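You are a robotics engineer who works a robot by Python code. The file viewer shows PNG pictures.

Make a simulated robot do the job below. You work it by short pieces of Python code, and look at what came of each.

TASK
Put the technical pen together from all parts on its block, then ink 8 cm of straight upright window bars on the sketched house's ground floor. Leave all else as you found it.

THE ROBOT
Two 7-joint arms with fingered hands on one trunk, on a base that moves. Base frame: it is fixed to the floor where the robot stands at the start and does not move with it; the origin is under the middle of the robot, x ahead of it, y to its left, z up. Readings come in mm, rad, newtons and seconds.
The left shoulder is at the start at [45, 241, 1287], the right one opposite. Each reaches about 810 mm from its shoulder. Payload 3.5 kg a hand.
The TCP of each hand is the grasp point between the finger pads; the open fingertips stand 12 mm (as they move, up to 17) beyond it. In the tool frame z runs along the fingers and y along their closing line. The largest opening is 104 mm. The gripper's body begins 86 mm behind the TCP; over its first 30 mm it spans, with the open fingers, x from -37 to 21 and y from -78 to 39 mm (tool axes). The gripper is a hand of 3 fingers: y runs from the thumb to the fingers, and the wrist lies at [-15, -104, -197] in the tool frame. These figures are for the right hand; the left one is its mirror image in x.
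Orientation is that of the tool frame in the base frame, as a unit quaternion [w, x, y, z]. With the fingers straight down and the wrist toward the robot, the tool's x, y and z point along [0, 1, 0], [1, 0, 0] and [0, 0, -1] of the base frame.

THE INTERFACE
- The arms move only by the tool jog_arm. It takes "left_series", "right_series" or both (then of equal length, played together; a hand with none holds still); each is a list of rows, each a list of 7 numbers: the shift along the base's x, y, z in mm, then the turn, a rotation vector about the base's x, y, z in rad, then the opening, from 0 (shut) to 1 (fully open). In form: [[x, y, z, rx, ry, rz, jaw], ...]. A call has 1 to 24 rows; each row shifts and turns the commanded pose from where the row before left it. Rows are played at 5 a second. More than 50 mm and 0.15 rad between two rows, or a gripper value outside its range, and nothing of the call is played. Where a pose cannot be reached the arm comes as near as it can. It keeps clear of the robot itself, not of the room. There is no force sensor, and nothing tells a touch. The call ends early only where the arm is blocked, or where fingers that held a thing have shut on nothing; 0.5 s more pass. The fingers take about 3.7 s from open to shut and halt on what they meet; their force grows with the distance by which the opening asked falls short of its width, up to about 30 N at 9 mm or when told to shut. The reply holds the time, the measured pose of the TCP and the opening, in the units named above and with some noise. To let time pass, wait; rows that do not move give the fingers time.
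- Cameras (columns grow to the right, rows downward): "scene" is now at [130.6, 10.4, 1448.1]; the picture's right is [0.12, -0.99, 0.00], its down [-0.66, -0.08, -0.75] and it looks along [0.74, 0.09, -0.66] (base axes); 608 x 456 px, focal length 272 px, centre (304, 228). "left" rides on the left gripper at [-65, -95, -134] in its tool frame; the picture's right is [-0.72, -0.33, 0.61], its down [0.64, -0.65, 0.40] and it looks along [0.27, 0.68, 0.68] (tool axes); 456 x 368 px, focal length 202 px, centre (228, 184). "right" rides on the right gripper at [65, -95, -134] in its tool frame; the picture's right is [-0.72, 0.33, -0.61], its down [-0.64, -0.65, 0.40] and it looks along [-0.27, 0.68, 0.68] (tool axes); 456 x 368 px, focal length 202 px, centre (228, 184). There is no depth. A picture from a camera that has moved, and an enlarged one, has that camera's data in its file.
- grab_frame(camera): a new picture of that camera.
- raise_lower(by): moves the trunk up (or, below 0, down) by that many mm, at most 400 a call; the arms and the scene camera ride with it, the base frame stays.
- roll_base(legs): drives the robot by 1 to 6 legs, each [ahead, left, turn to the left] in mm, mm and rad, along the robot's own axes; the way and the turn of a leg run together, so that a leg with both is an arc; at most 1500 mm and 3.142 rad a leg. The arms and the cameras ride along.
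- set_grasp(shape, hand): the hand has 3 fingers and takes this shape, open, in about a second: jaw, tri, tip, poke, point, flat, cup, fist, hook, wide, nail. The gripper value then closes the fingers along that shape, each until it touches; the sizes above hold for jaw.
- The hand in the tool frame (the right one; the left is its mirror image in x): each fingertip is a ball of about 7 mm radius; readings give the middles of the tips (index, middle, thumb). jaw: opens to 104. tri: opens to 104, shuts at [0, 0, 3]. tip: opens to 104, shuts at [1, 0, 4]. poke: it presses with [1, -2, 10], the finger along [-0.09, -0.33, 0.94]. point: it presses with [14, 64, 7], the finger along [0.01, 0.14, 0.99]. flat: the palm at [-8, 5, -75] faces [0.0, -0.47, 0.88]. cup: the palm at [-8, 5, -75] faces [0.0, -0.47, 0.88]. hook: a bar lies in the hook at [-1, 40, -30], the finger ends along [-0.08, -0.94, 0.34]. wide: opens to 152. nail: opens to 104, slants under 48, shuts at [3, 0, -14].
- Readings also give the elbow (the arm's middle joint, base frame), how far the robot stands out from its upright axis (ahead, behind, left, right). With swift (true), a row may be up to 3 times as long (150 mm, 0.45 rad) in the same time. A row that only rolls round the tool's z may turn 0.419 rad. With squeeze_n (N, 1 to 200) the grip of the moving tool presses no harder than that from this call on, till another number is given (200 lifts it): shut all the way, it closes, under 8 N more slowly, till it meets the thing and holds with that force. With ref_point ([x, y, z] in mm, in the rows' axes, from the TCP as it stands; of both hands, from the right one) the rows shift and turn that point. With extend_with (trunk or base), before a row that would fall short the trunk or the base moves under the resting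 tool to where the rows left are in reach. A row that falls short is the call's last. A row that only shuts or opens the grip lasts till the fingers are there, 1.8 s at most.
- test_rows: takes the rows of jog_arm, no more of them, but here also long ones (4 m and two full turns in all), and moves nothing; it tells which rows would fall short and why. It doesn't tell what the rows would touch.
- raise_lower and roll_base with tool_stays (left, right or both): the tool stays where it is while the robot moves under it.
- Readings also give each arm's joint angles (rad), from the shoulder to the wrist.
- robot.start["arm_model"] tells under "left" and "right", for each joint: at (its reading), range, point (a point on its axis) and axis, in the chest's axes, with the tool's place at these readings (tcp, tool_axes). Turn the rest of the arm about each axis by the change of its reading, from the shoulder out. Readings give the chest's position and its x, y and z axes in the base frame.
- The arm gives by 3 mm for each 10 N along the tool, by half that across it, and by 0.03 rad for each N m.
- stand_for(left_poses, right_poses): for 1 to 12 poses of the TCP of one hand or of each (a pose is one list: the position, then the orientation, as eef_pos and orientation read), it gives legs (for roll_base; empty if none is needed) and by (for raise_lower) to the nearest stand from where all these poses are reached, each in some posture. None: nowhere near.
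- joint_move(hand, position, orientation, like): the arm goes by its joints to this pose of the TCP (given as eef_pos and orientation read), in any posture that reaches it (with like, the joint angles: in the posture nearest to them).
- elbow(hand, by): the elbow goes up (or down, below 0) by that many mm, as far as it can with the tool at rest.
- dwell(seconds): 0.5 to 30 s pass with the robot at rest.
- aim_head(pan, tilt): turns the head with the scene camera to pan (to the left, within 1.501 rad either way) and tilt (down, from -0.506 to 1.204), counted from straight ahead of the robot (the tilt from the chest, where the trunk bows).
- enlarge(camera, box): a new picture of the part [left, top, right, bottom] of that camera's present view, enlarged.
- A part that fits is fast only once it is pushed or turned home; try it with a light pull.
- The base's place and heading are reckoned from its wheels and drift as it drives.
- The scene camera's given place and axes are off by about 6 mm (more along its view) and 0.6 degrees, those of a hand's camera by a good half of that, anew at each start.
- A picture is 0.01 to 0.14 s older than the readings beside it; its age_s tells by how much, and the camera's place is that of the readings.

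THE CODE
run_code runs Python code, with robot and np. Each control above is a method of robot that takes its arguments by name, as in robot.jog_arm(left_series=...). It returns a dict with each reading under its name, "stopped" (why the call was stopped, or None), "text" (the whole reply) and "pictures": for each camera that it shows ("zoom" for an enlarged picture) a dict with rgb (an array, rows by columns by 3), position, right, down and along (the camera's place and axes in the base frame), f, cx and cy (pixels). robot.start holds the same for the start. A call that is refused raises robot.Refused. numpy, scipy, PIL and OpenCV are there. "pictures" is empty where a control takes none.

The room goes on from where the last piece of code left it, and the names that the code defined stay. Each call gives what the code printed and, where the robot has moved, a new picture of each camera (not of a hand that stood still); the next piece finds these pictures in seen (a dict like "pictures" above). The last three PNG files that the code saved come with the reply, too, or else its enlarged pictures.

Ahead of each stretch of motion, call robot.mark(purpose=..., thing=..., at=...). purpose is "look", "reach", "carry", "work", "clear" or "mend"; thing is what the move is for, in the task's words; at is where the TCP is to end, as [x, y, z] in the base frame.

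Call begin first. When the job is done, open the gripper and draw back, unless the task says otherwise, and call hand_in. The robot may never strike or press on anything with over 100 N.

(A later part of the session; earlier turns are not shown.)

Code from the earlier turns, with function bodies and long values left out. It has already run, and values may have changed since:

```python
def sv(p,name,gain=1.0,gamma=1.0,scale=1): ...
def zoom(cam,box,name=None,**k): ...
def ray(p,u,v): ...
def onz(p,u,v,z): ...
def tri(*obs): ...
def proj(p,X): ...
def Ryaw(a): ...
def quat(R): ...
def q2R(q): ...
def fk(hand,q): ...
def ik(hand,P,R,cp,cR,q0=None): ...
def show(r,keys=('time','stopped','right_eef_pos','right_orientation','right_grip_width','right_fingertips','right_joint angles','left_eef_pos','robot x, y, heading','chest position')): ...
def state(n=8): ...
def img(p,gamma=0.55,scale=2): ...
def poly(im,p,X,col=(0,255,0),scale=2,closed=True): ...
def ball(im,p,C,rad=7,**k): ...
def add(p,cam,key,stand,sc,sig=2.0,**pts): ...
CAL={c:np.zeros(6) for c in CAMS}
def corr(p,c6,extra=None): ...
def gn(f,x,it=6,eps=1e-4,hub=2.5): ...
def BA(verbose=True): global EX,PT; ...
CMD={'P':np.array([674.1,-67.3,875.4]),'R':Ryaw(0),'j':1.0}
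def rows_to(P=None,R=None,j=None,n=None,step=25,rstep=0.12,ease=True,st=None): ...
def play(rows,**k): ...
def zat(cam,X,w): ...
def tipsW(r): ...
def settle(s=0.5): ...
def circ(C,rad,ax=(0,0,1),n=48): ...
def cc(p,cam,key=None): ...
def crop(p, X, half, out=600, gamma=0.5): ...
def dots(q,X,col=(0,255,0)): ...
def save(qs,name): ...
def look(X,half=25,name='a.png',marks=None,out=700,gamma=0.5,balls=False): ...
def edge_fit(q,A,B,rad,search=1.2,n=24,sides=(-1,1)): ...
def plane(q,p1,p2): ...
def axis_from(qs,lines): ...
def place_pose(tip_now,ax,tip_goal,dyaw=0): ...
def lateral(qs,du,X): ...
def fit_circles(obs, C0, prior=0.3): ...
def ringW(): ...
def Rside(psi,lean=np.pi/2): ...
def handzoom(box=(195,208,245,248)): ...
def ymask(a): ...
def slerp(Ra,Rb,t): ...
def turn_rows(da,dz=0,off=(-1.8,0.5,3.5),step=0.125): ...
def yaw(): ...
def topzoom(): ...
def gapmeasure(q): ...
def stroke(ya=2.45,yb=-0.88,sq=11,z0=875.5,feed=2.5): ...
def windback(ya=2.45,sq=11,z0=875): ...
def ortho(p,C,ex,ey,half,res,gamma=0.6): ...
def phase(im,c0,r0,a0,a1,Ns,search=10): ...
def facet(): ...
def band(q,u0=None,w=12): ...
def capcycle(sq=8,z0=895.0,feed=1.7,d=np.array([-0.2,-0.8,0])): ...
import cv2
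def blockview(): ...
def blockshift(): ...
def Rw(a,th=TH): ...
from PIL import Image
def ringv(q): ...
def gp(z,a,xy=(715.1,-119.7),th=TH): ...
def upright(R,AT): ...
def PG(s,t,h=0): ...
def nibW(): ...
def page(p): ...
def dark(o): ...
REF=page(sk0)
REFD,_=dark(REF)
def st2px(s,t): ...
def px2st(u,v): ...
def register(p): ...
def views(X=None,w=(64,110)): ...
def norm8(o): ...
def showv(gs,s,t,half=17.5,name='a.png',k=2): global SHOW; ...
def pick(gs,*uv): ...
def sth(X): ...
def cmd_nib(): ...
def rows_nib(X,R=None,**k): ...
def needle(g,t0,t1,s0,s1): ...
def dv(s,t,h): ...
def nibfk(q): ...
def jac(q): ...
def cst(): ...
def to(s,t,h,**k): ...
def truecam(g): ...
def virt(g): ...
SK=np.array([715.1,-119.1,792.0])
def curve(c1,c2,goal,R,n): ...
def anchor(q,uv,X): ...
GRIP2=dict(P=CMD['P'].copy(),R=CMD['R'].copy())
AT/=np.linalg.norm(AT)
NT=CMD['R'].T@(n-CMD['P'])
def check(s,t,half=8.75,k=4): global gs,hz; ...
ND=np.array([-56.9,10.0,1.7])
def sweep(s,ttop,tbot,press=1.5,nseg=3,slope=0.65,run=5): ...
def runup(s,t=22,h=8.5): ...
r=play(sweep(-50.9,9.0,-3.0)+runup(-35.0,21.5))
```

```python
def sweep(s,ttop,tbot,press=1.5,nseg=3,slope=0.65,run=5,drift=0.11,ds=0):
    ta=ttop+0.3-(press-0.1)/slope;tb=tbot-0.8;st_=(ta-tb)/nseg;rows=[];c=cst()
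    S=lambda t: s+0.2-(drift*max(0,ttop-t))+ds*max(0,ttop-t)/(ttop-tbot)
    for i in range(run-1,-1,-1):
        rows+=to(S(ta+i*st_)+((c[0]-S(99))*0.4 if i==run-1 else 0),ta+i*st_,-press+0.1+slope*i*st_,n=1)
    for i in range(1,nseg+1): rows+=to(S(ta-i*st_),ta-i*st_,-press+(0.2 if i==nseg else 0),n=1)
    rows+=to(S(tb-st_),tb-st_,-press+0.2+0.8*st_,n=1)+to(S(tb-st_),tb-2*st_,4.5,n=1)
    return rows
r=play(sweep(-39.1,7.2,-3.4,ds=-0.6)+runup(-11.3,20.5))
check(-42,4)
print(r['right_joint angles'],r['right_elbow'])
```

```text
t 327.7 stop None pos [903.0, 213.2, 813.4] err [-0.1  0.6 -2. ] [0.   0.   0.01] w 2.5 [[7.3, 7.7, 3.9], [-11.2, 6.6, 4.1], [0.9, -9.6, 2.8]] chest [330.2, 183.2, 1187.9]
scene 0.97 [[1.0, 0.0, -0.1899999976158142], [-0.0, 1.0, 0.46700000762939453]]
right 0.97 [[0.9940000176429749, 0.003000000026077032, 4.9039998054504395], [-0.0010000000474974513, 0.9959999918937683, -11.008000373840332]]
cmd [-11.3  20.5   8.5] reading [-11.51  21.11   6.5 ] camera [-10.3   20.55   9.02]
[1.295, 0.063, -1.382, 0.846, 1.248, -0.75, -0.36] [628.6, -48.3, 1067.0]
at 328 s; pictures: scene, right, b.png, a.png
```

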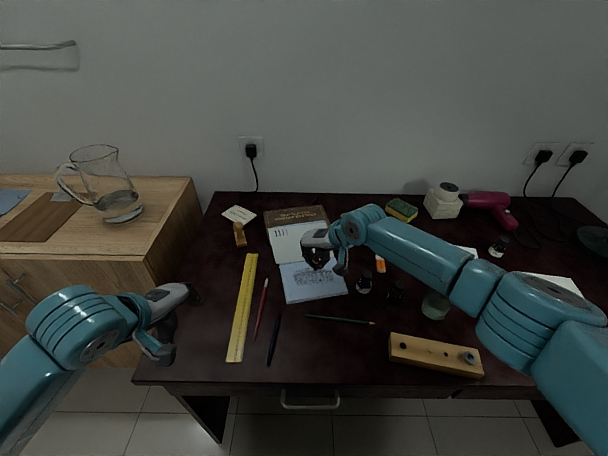

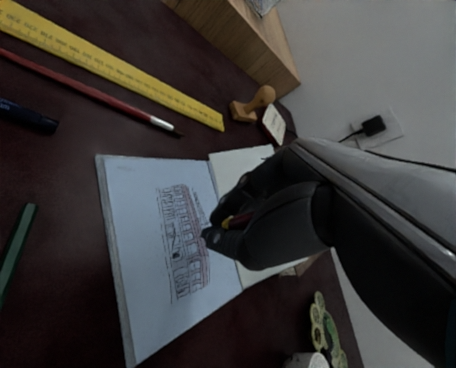

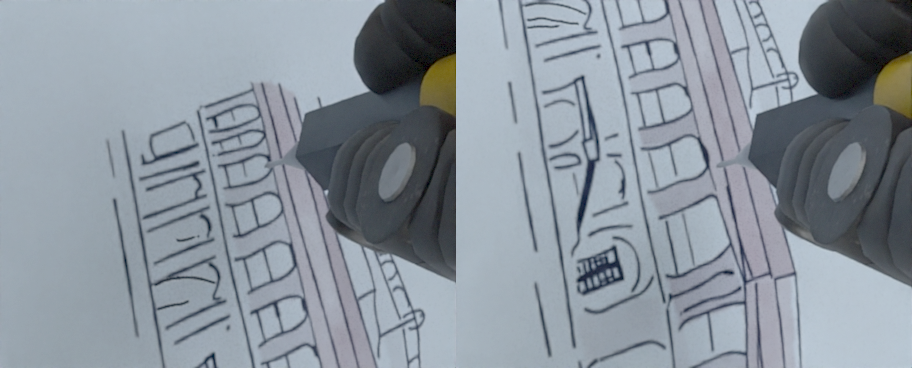

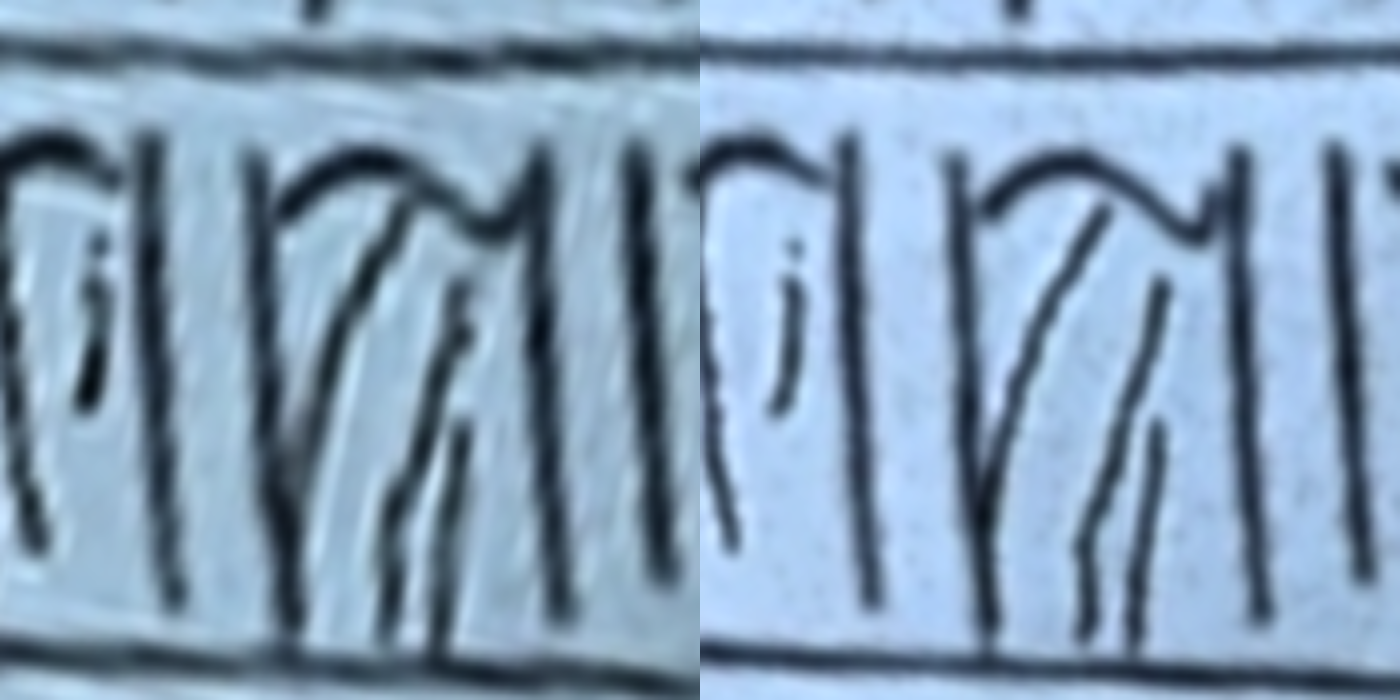

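```python
ND=ND+np.array([0.5,0,0.6])
r=play(sweep(-11.6,7.8,-0.6,drift=0,nseg=2,run=4)+runup(14.4,22))
check(-11,4)
print(r['right_joint angles'],r['right_elbow'])
```

```text
t 330.8 stop None pos [911.5, 189.2, 813.0] err [-1.   0.  -1.8] [0.   0.   0.01] w 2.5 [[7.3, 7.7, 3.9], [-11.2, 6.6, 4.1], [-0.3, -10.1, 3.2]] chest [330.0, 183.2, 1188.3]
scene 0.97 [[0.9990000128746033, 0.0010000000474974513, 0.5870000123977661], [-0.0, 1.0, 1.0180000066757202]]
right 0.98 [[0.9900000095367432, 0.0020000000949949026, 31.607999801635742], [-0.0010000000474974513, 0.9919999837875366, -1.746000051498413]]
cmd [14.4 22.   8.5] reading [13.96 21.6   6.1 ] camera [13.49 22.03  7.7 ]
[1.302, 0.098, -1.389, 0.827, 1.319, -0.74, -0.435] [630.5, -58.6, 1067.2]
at 331 s; pictures: scene, right, b.png, a.png
```

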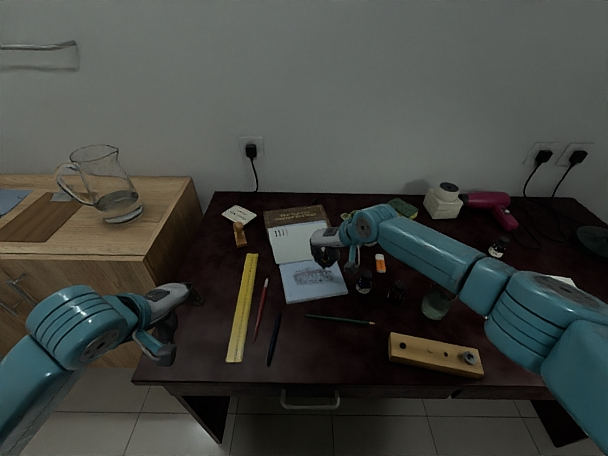

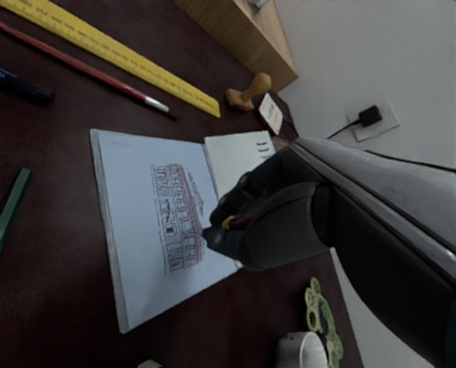

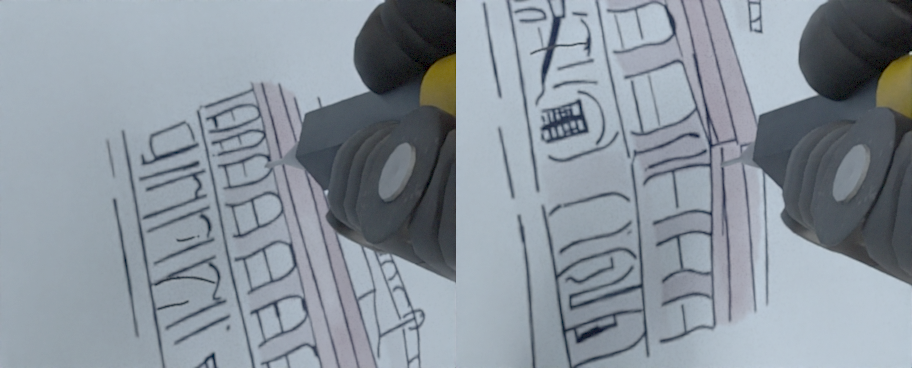

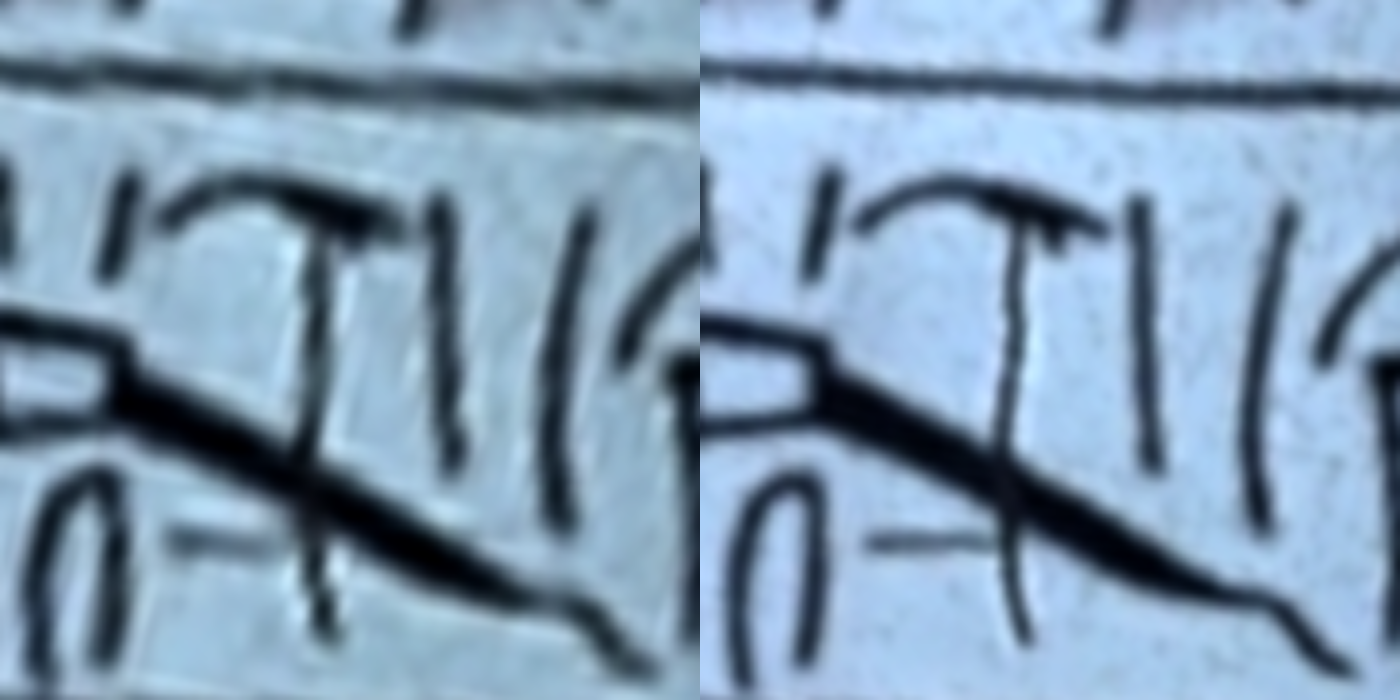

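```python
ND=ND-np.array([0.4,0,0.4])
r=play(sweep(14.5,7.8,-3.2,drift=0,nseg=2,run=3)+runup(17.0,21))
check(17,2)
```

```text
t 333.5 stop None pos [911.4, 186.9, 812.5] err [-1.1  0.9 -2.7] [0.   0.   0.01] w 3.0 [[7.3, 7.7, 3.9], [-9.9, 6.7, 3.0], [1.2, -10.8, 2.7]] chest [330.0, 183.2, 1188.3]
scene 0.97 [[0.9990000128746033, 0.0020000000949949026, -0.5429999828338623], [-0.0, 1.0, 0.7680000066757202]]
right 0.97 [[0.9980000257492065, 0.0020000000949949026, 12.517000198364258], [-0.0, 1.0010000467300415, -9.654999732971191]]
cmd [17.  21.   8.5] reading [16.11 20.78  5.6 ] camera [17.34 20.23  7.63]
at 333 s; pictures: scene, right, b.png, a.png
```

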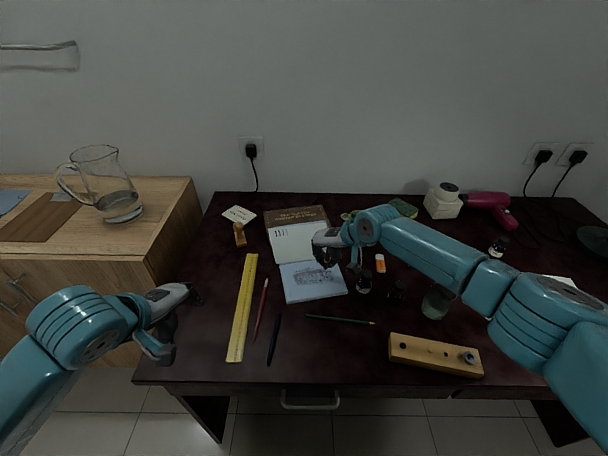

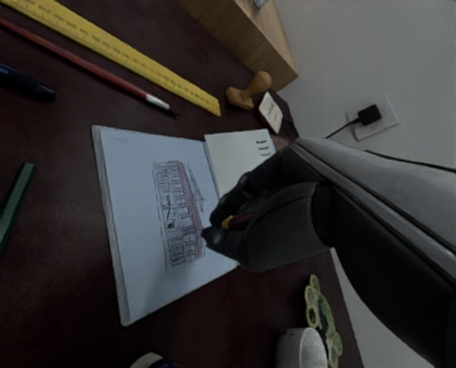

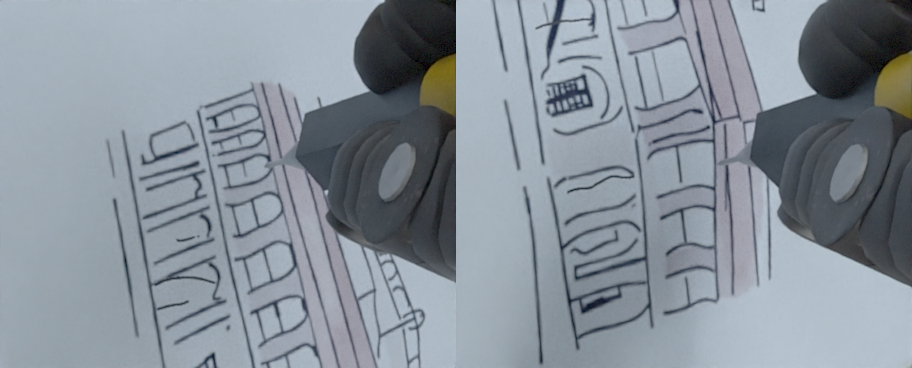

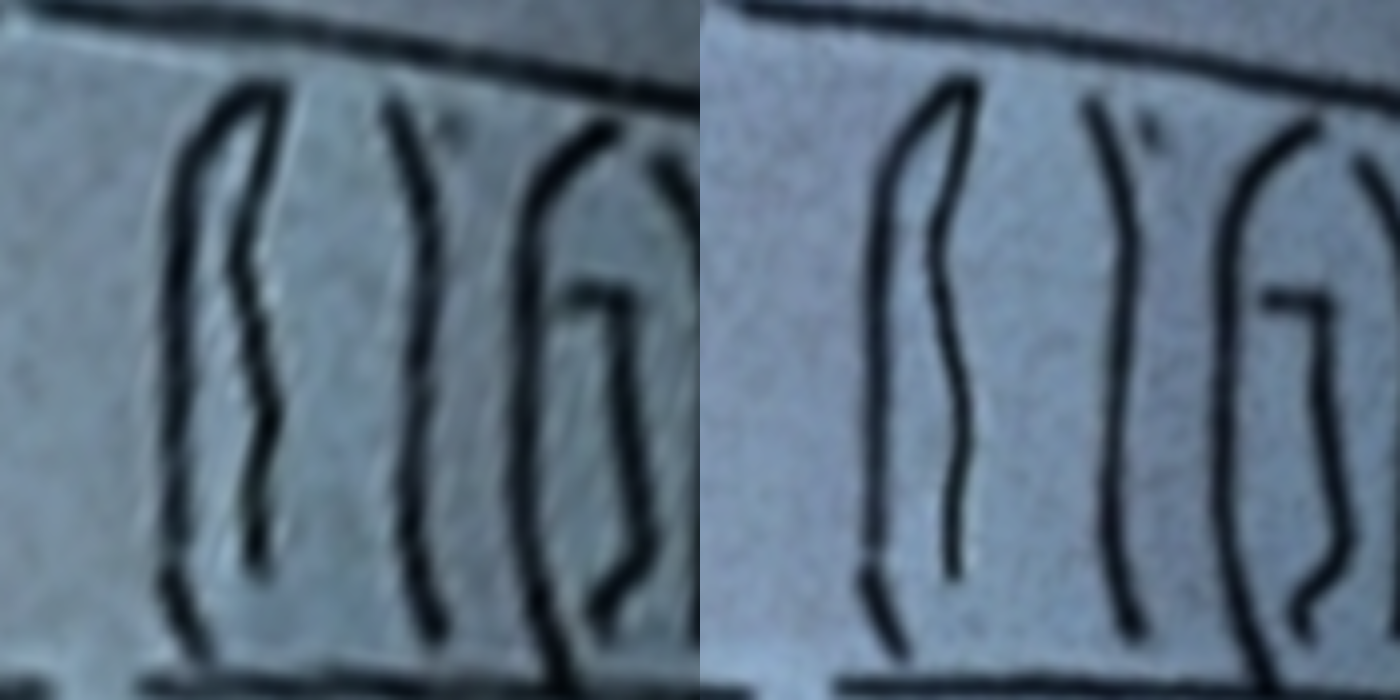

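```python
ND=ND-np.array([0,0,0.2])
r=play(sweep(16.7,7.6,-4.2,drift=0,nseg=3,run=4,slope=0.55)+runup(22.8,19.5))
check(20,1.5)
```

```text
t 336.6 stop None pos [911.1, 179.4, 814.2] err [-1.8 -0.6 -1.2] [0. 0. 0.] w 2.2 [[7.3, 7.7, 3.9], [-10.5, 7.6, 3.9], [1.2, -10.8, 2.7]] chest [330.1, 183.2, 1187.9]
scene 0.96 [[1.0, 0.0, -0.7549999952316284], [-0.0, 1.0, 1.687000036239624]]
right 0.97 [[0.9919999837875366, 0.0010000000474974513, 28.510000228881836], [0.0010000000474974513, 0.9940000176429749, 10.677000045776367]]
cmd [22.8 19.5  8.5] reading [23.15 18.14  7.3 ] camera [23.34 18.67  8.14]
at 337 s; pictures: scene, right, b.png, a.png
```

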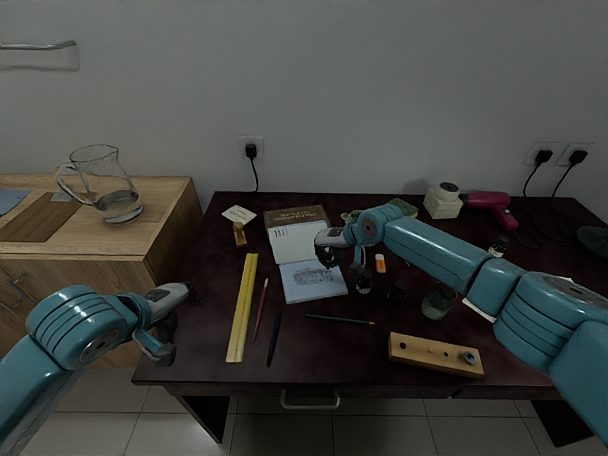

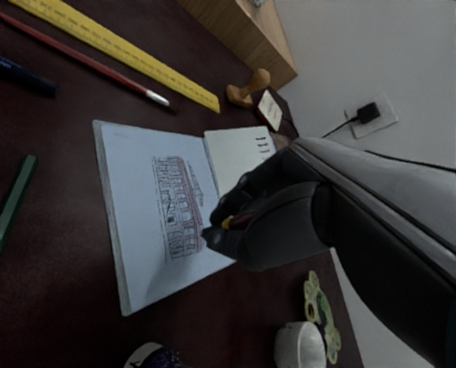

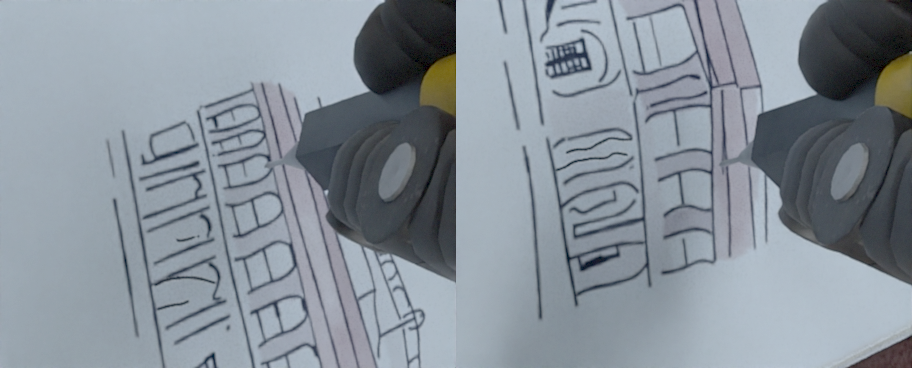

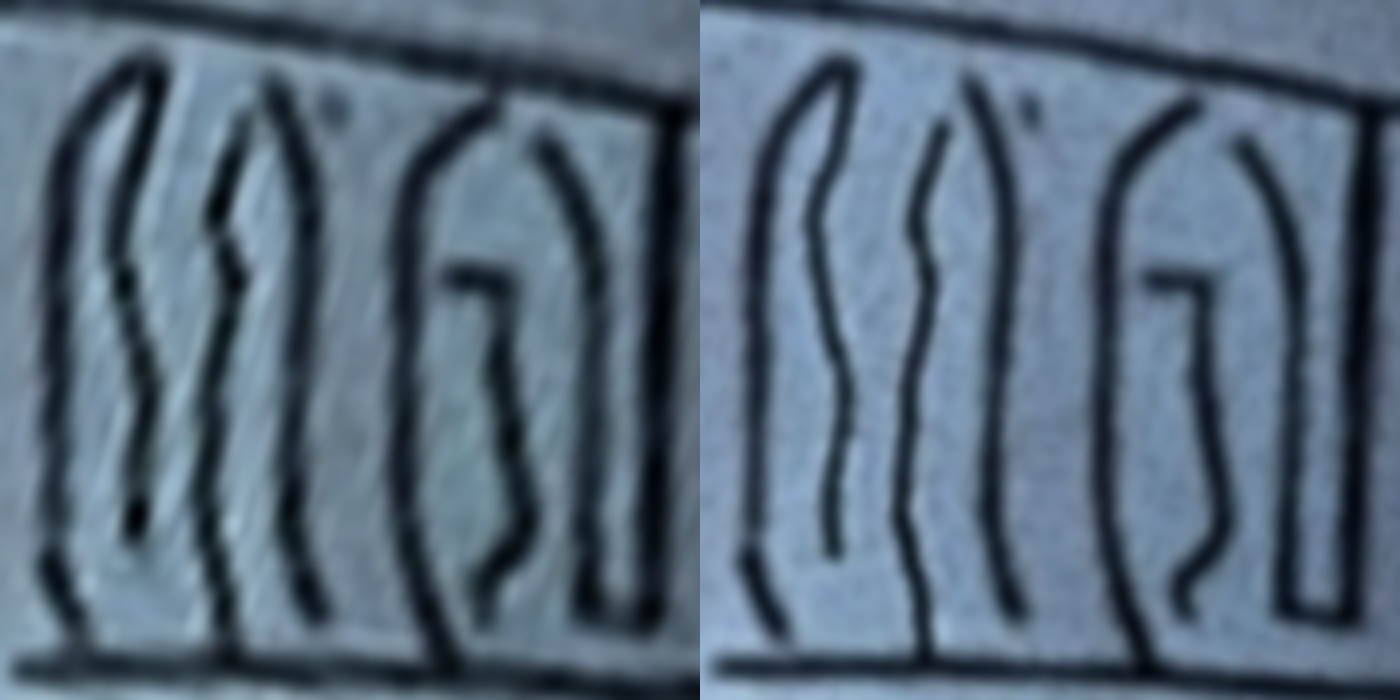

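```python
r=play(sweep(22.1,6.7,-3.9,drift=0,nseg=2,run=3,slope=0.55)+runup(33.8,18))
check(27,0.5)
```

```text
t 339.0 stop None pos [915.2, 169.8, 813.1] err [ 0.3  0.7 -2.3] [0.   0.01 0.01] w 2.2 [[7.3, 7.7, 3.9], [-10.5, 7.6, 3.9], [1.2, -10.8, 2.7]] chest [330.2, 183.2, 1187.9]
scene 0.95 [[1.0, 0.0010000000474974513, -0.6110000014305115], [0.0, 1.0, 1.2669999599456787]]
right 0.96 [[1.0, 0.003000000026077032, 12.29800033569336], [0.0010000000474974513, 1.0019999742507935, -17.091999053955078]]
cmd [33.8 18.   8.5] reading [33.55 18.85  6.18] camera [33.7  18.17  7.77]
at 339 s; pictures: scene, right, b.png, a.png
```

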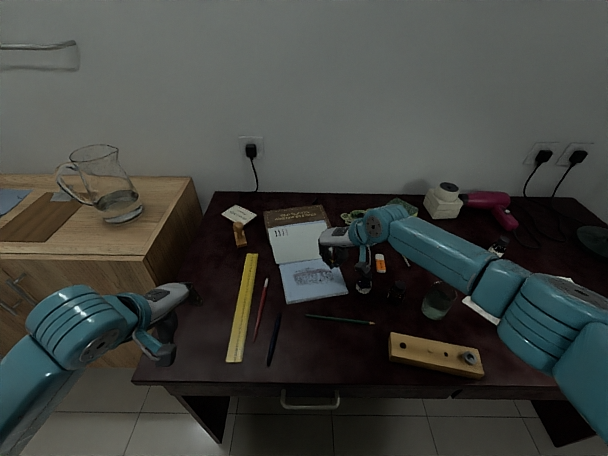

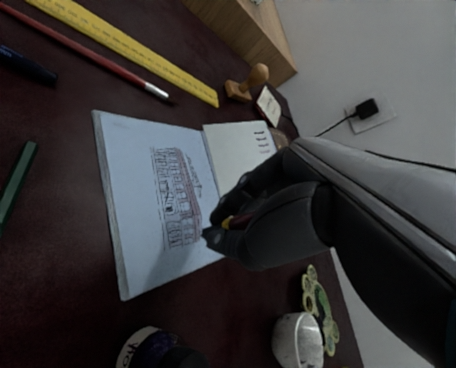

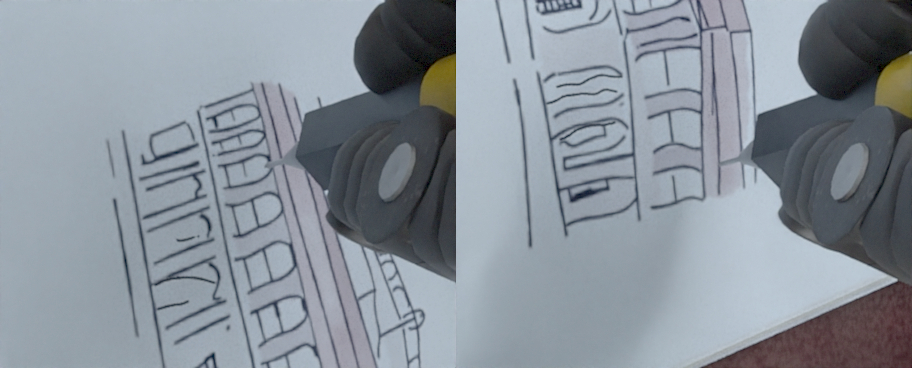

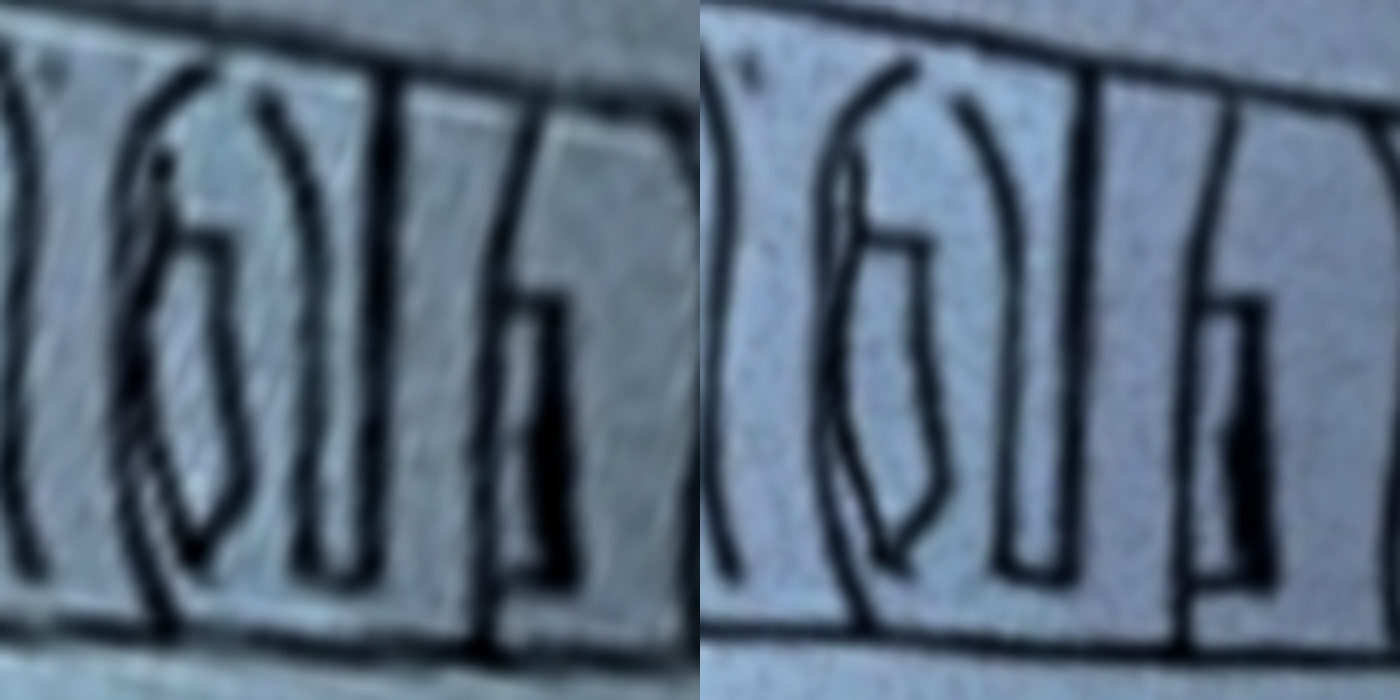

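```python
def sweep2(s,ttop,tbot,press=1.3,nseg=3,slope=0.55,run=4):
    ta=ttop+0.3-(press-0.1)/slope;tb=tbot-0.8;st_=(ta-tb)/nseg;rows=[]
    for i in range(run-1,-1,-1): rows+=to(s+(0.2 if i==0 else 0),ta+i*st_,-press+0.1+slope*i*st_,n=1)
    for i in range(1,nseg+1): rows+=to(s+(0.1 if i==nseg else 0.35),ta-i*st_,-press+(0.2 if i==nseg else 0),n=1)
    rows+=to(s-0.5,tb-st_,-press+0.2+0.8*st_,n=1)+to(s-0.5,tb-2*st_,4.5,n=1)
    return rows
r=play(sweep2(33.9,5.3,-4.6))
check(29,0)
def inkmap(g):
    d,_=dark(g['img']);return np.clip(d-cv2.dilate(REFD,np.ones((3,3),np.uint8))*1.1,0,1)
g=register(corr(zat('scene',PG(-15,5),54),CAL['scene']))
Image.fromarray(np.vstack([norm8(REF)[300:560],norm8(g['img'])[300:560]])).save('c.png')
```

```text
t 341.2 stop None pos [886.9, 161.8, 809.8] err [-0.1  1.6 -1.6] [-0.  0.  0.] w 2.2 [[7.3, 7.7, 3.9], [-10.5, 7.6, 3.9], [1.2, -10.8, 2.7]] chest [329.0, 183.8, 1187.2]
scene 0.95 [[1.0, 0.0010000000474974513, 0.3869999945163727], [-0.0, 1.0, 1.3240000009536743]]
right 0.95 [[0.996999979019165, 0.0, 14.942000389099121], [0.0020000000949949026, 1.0, -7.745999813079834]]
cmd [ 33.4  -11.28   4.5 ] reading [ 32.42 -10.41   2.9 ] camera [ 33.51 -10.63   4.17]
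at 341 s; pictures: scene, right, b.png, a.png, c.png
```

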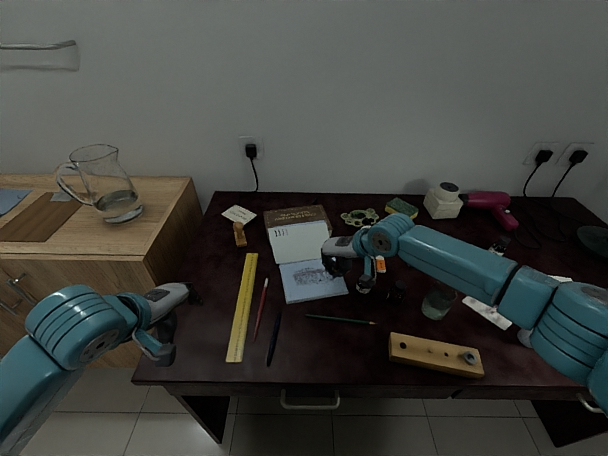

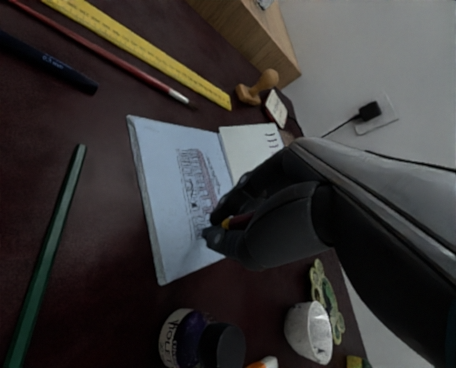

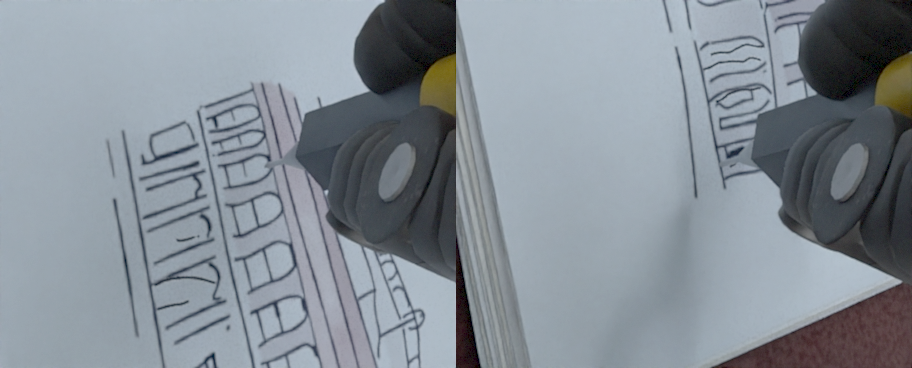

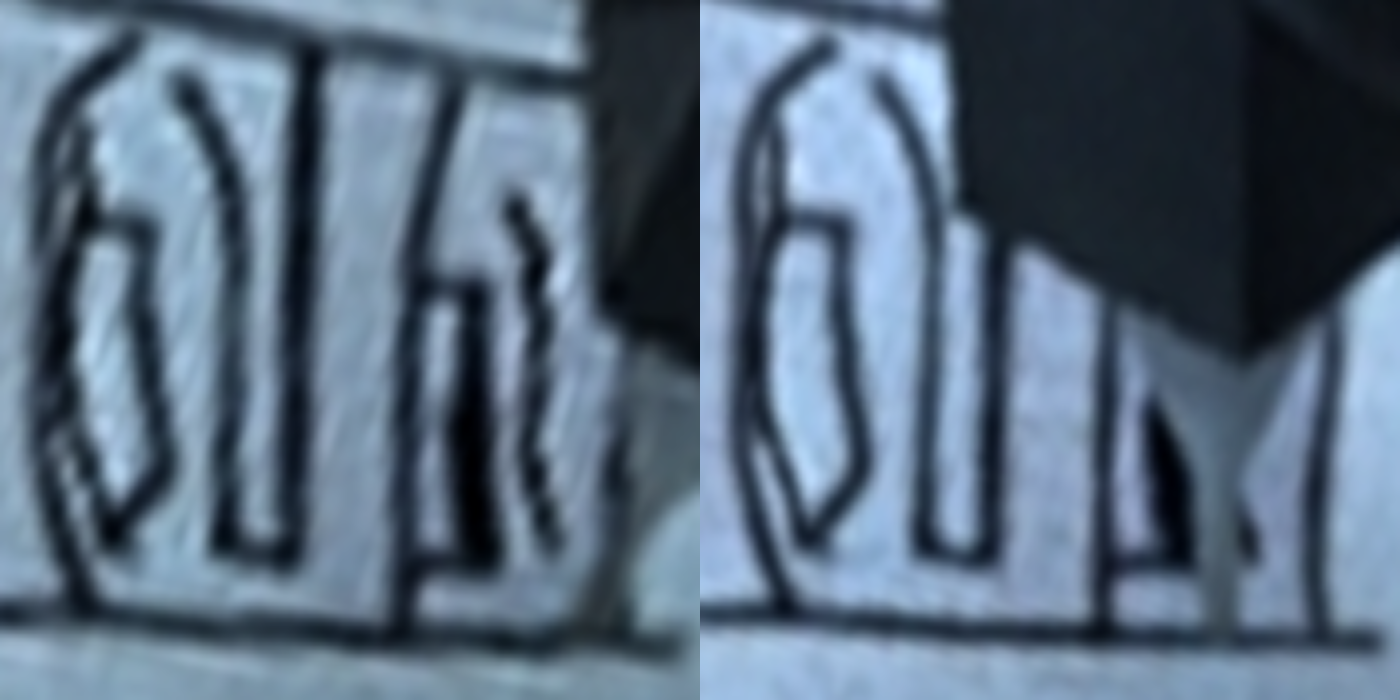

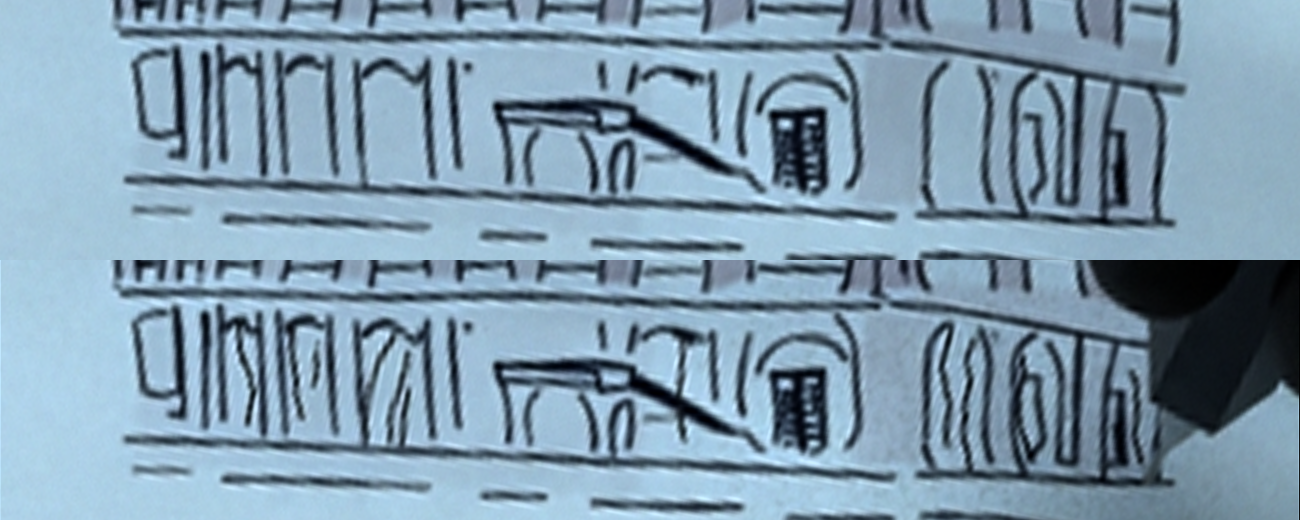

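```python
r=play(runup(-32.4,21))
check(29,0)
print(r['right_joint angles'],r['right_elbow'])
```

```text
t 342.9 stop None pos [896.1, 233.3, 811.9] err [-0.8  0.4 -3.5] [-0.  0.  0.] w 2.8 [[7.1, 7.4, 4.2], [-10.8, 7.0, 3.1], [0.2, -10.3, 3.1]] chest [329.1, 183.9, 1187.2]
scene 0.95 [[1.0, 0.0, -0.4169999957084656], [0.0, 1.0, 1.8739999532699585]]
right 0.97 [[0.9950000047683716, 0.0010000000474974513, 14.630000114440918], [0.0020000000949949026, 0.996999979019165, 0.15299999713897705]]
cmd [-32.4  21.    8.5] reading [-32.58  20.81   4.98] camera [-31.8   21.05   8.25]
[1.309, 0.019, -1.424, 0.829, 1.241, -0.735, -0.305] [628.3, -33.3, 1068.7]
at 343 s; pictures: scene, right, b.png, a.png
```

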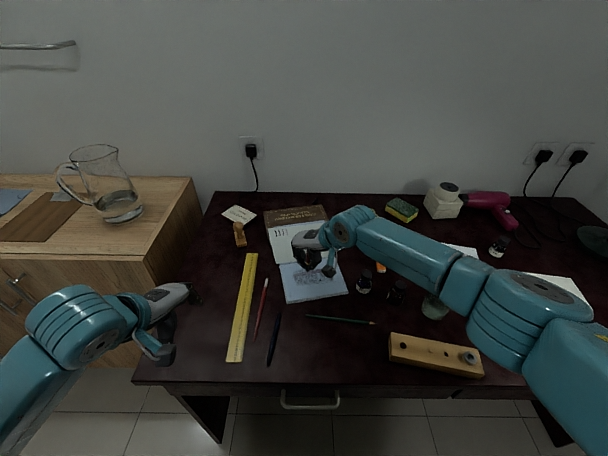

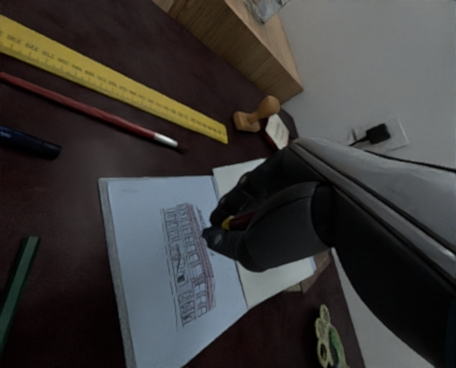

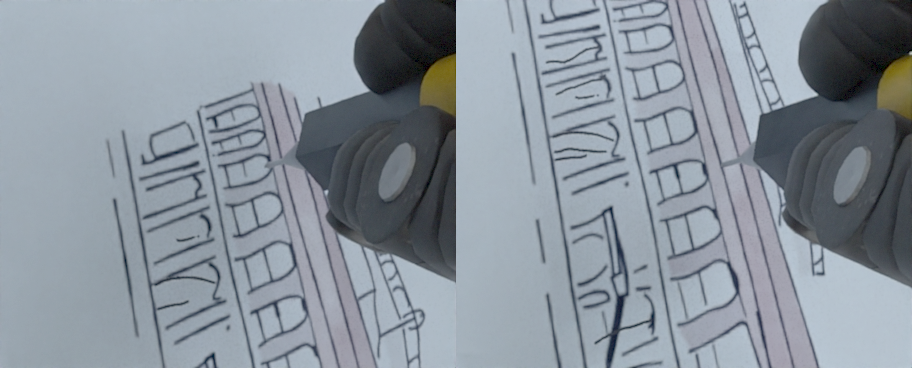

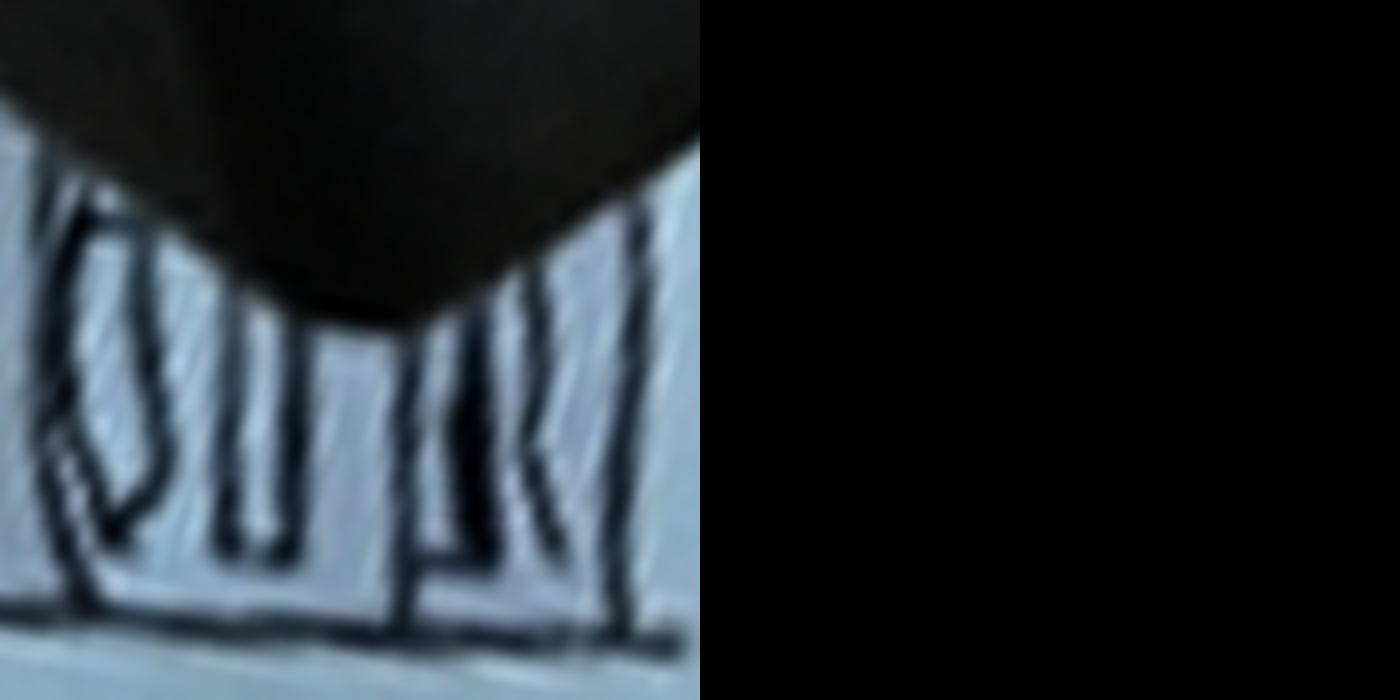

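```python
r=play(sweep2(-32.8,9.3,-2.3,press=1.5)+to(-28,-20,22,n=2))
def fullview():
    out=[]
    for s in (-42,-10,22):
        out.append(register(corr(zat('right',PG(s,6),100),CAL['right'])))
    return out
fv=fullview();gs=[fv[0],fv[0]];showv(gs[:1],-42,3,half=17.5,k=3)
im=np.hstack([norm8(fv[0]['img'])[:,:540],norm8(fv[1]['img'])[:,540:880],norm8(fv[2]['img'])[:,880:]])
Image.fromarray(np.vstack([norm8(REF)[300:560],im[300:560]])).save('c.png')
```

```text
t 345.4 stop None pos [859.7, 217.9, 827.6] err [ 0.3  2.2 -1.3] [-0.  0.  0.] w 2.8 [[7.1, 7.4, 4.2], [-10.8, 7.0, 3.1], [0.2, -10.3, 3.1]] chest [328.9, 183.8, 1187.7]
at 345 s; pictures: scene, right, a.png, c.png
```

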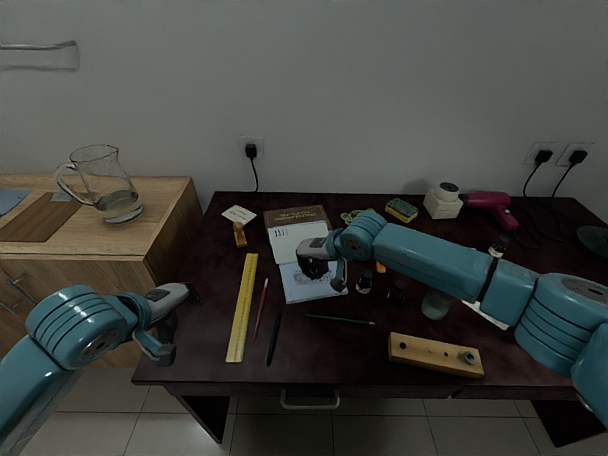

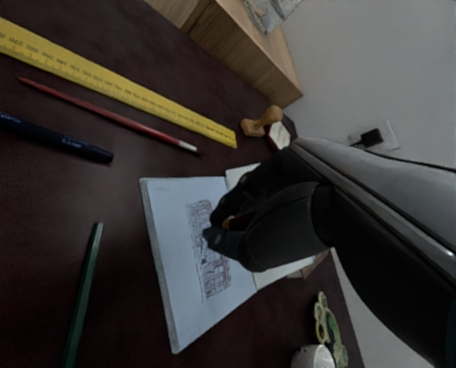

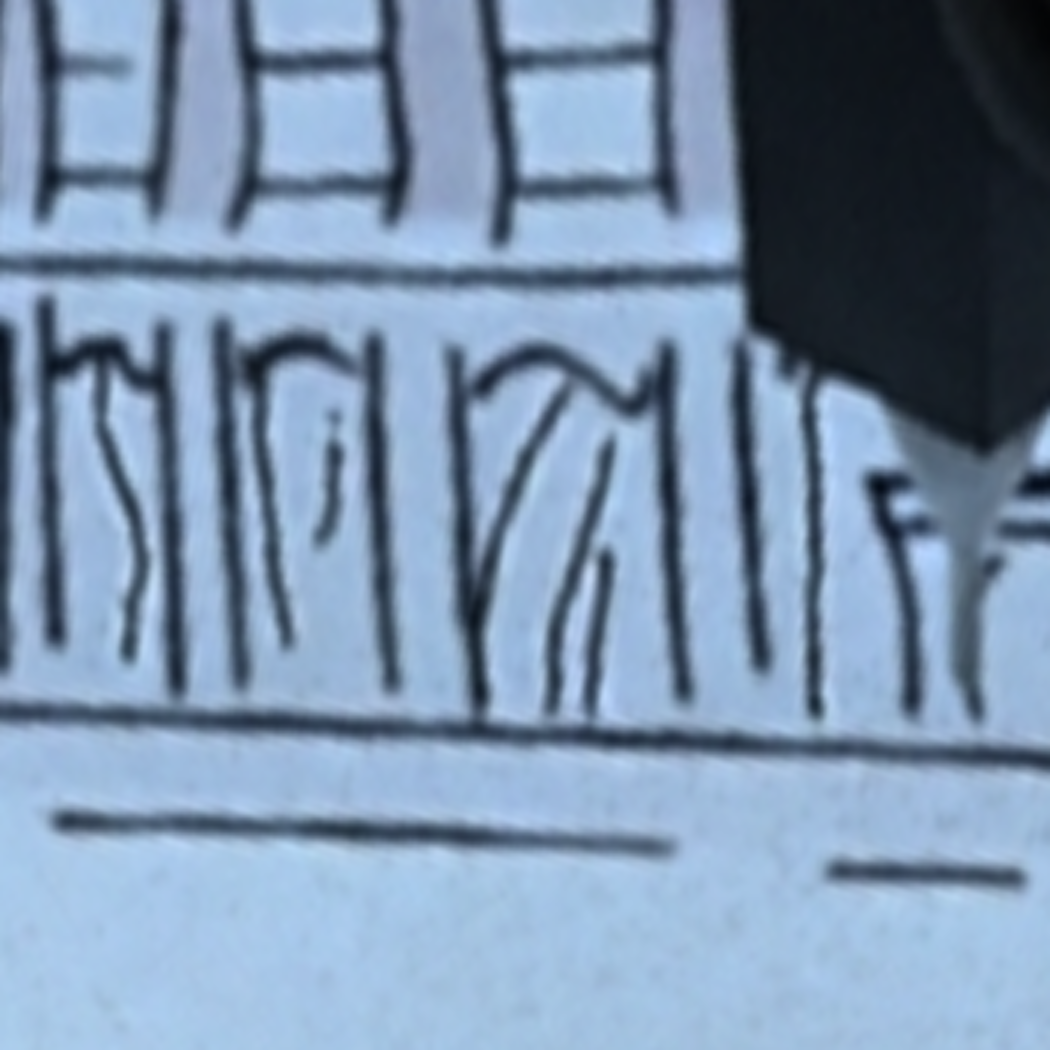

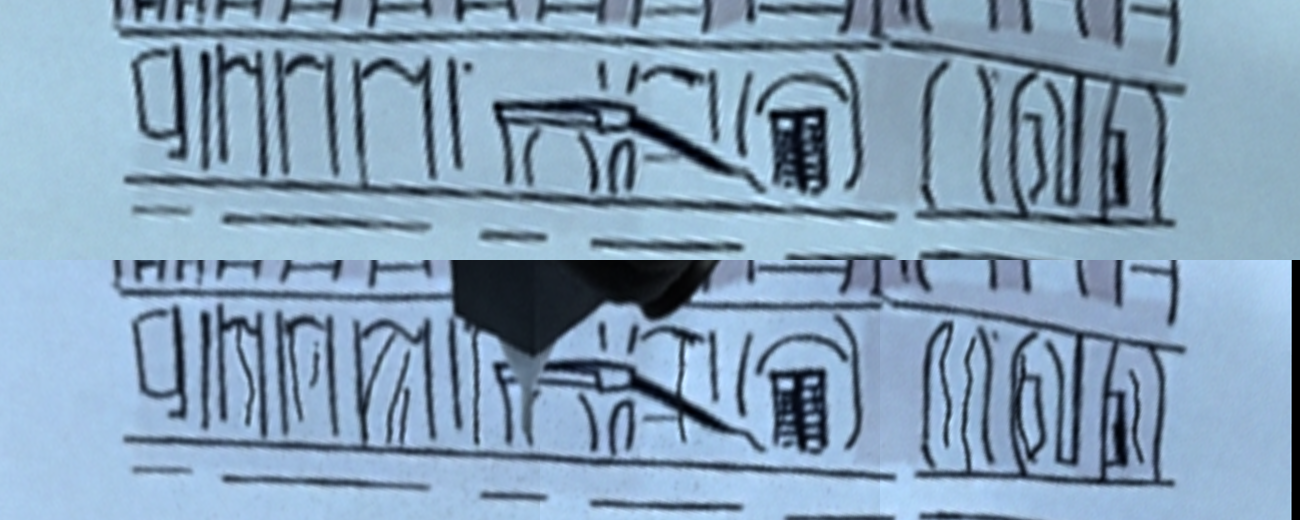

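```python
RS=upright(GRIP2['R'],AT)
goal=SK+[0,0,12]-RS@NT
robot.mark(purpose='carry',thing='technical pen, back into its block',at=[float(x) for x in goal-[0,0,44]])
r=play(curve(np.array([-55,-35,70]),np.array([10,100,40]),goal,RS,15))
qs=look(SK+[0,0,45],55,gamma=0.42)
q2=look(SK+[0,0,16],22,gamma=0.42,name='b.png')
g=register(corr(zat('scene',PG(-15,12),54),CAL['scene']));print(g['W'])
Image.fromarray(norm8(g['img'])).save('c.png')
```

```text
t 348.9 stop None pos [712.2, -118.4, 853.9] err [-1.3  1.1  0.9] [-0.   -0.    0.01] w 2.8 [[7.1, 7.4, 4.2], [-10.8, 7.0, 3.1], [0.1, -10.3, 1.8]] chest [328.8, 182.5, 1189.2]
[[ 1.    0.   -0.4 ]
 [-0.    1.    1.53]]
at 349 s; pictures: scene, right, a.png, b.png, c.png
```

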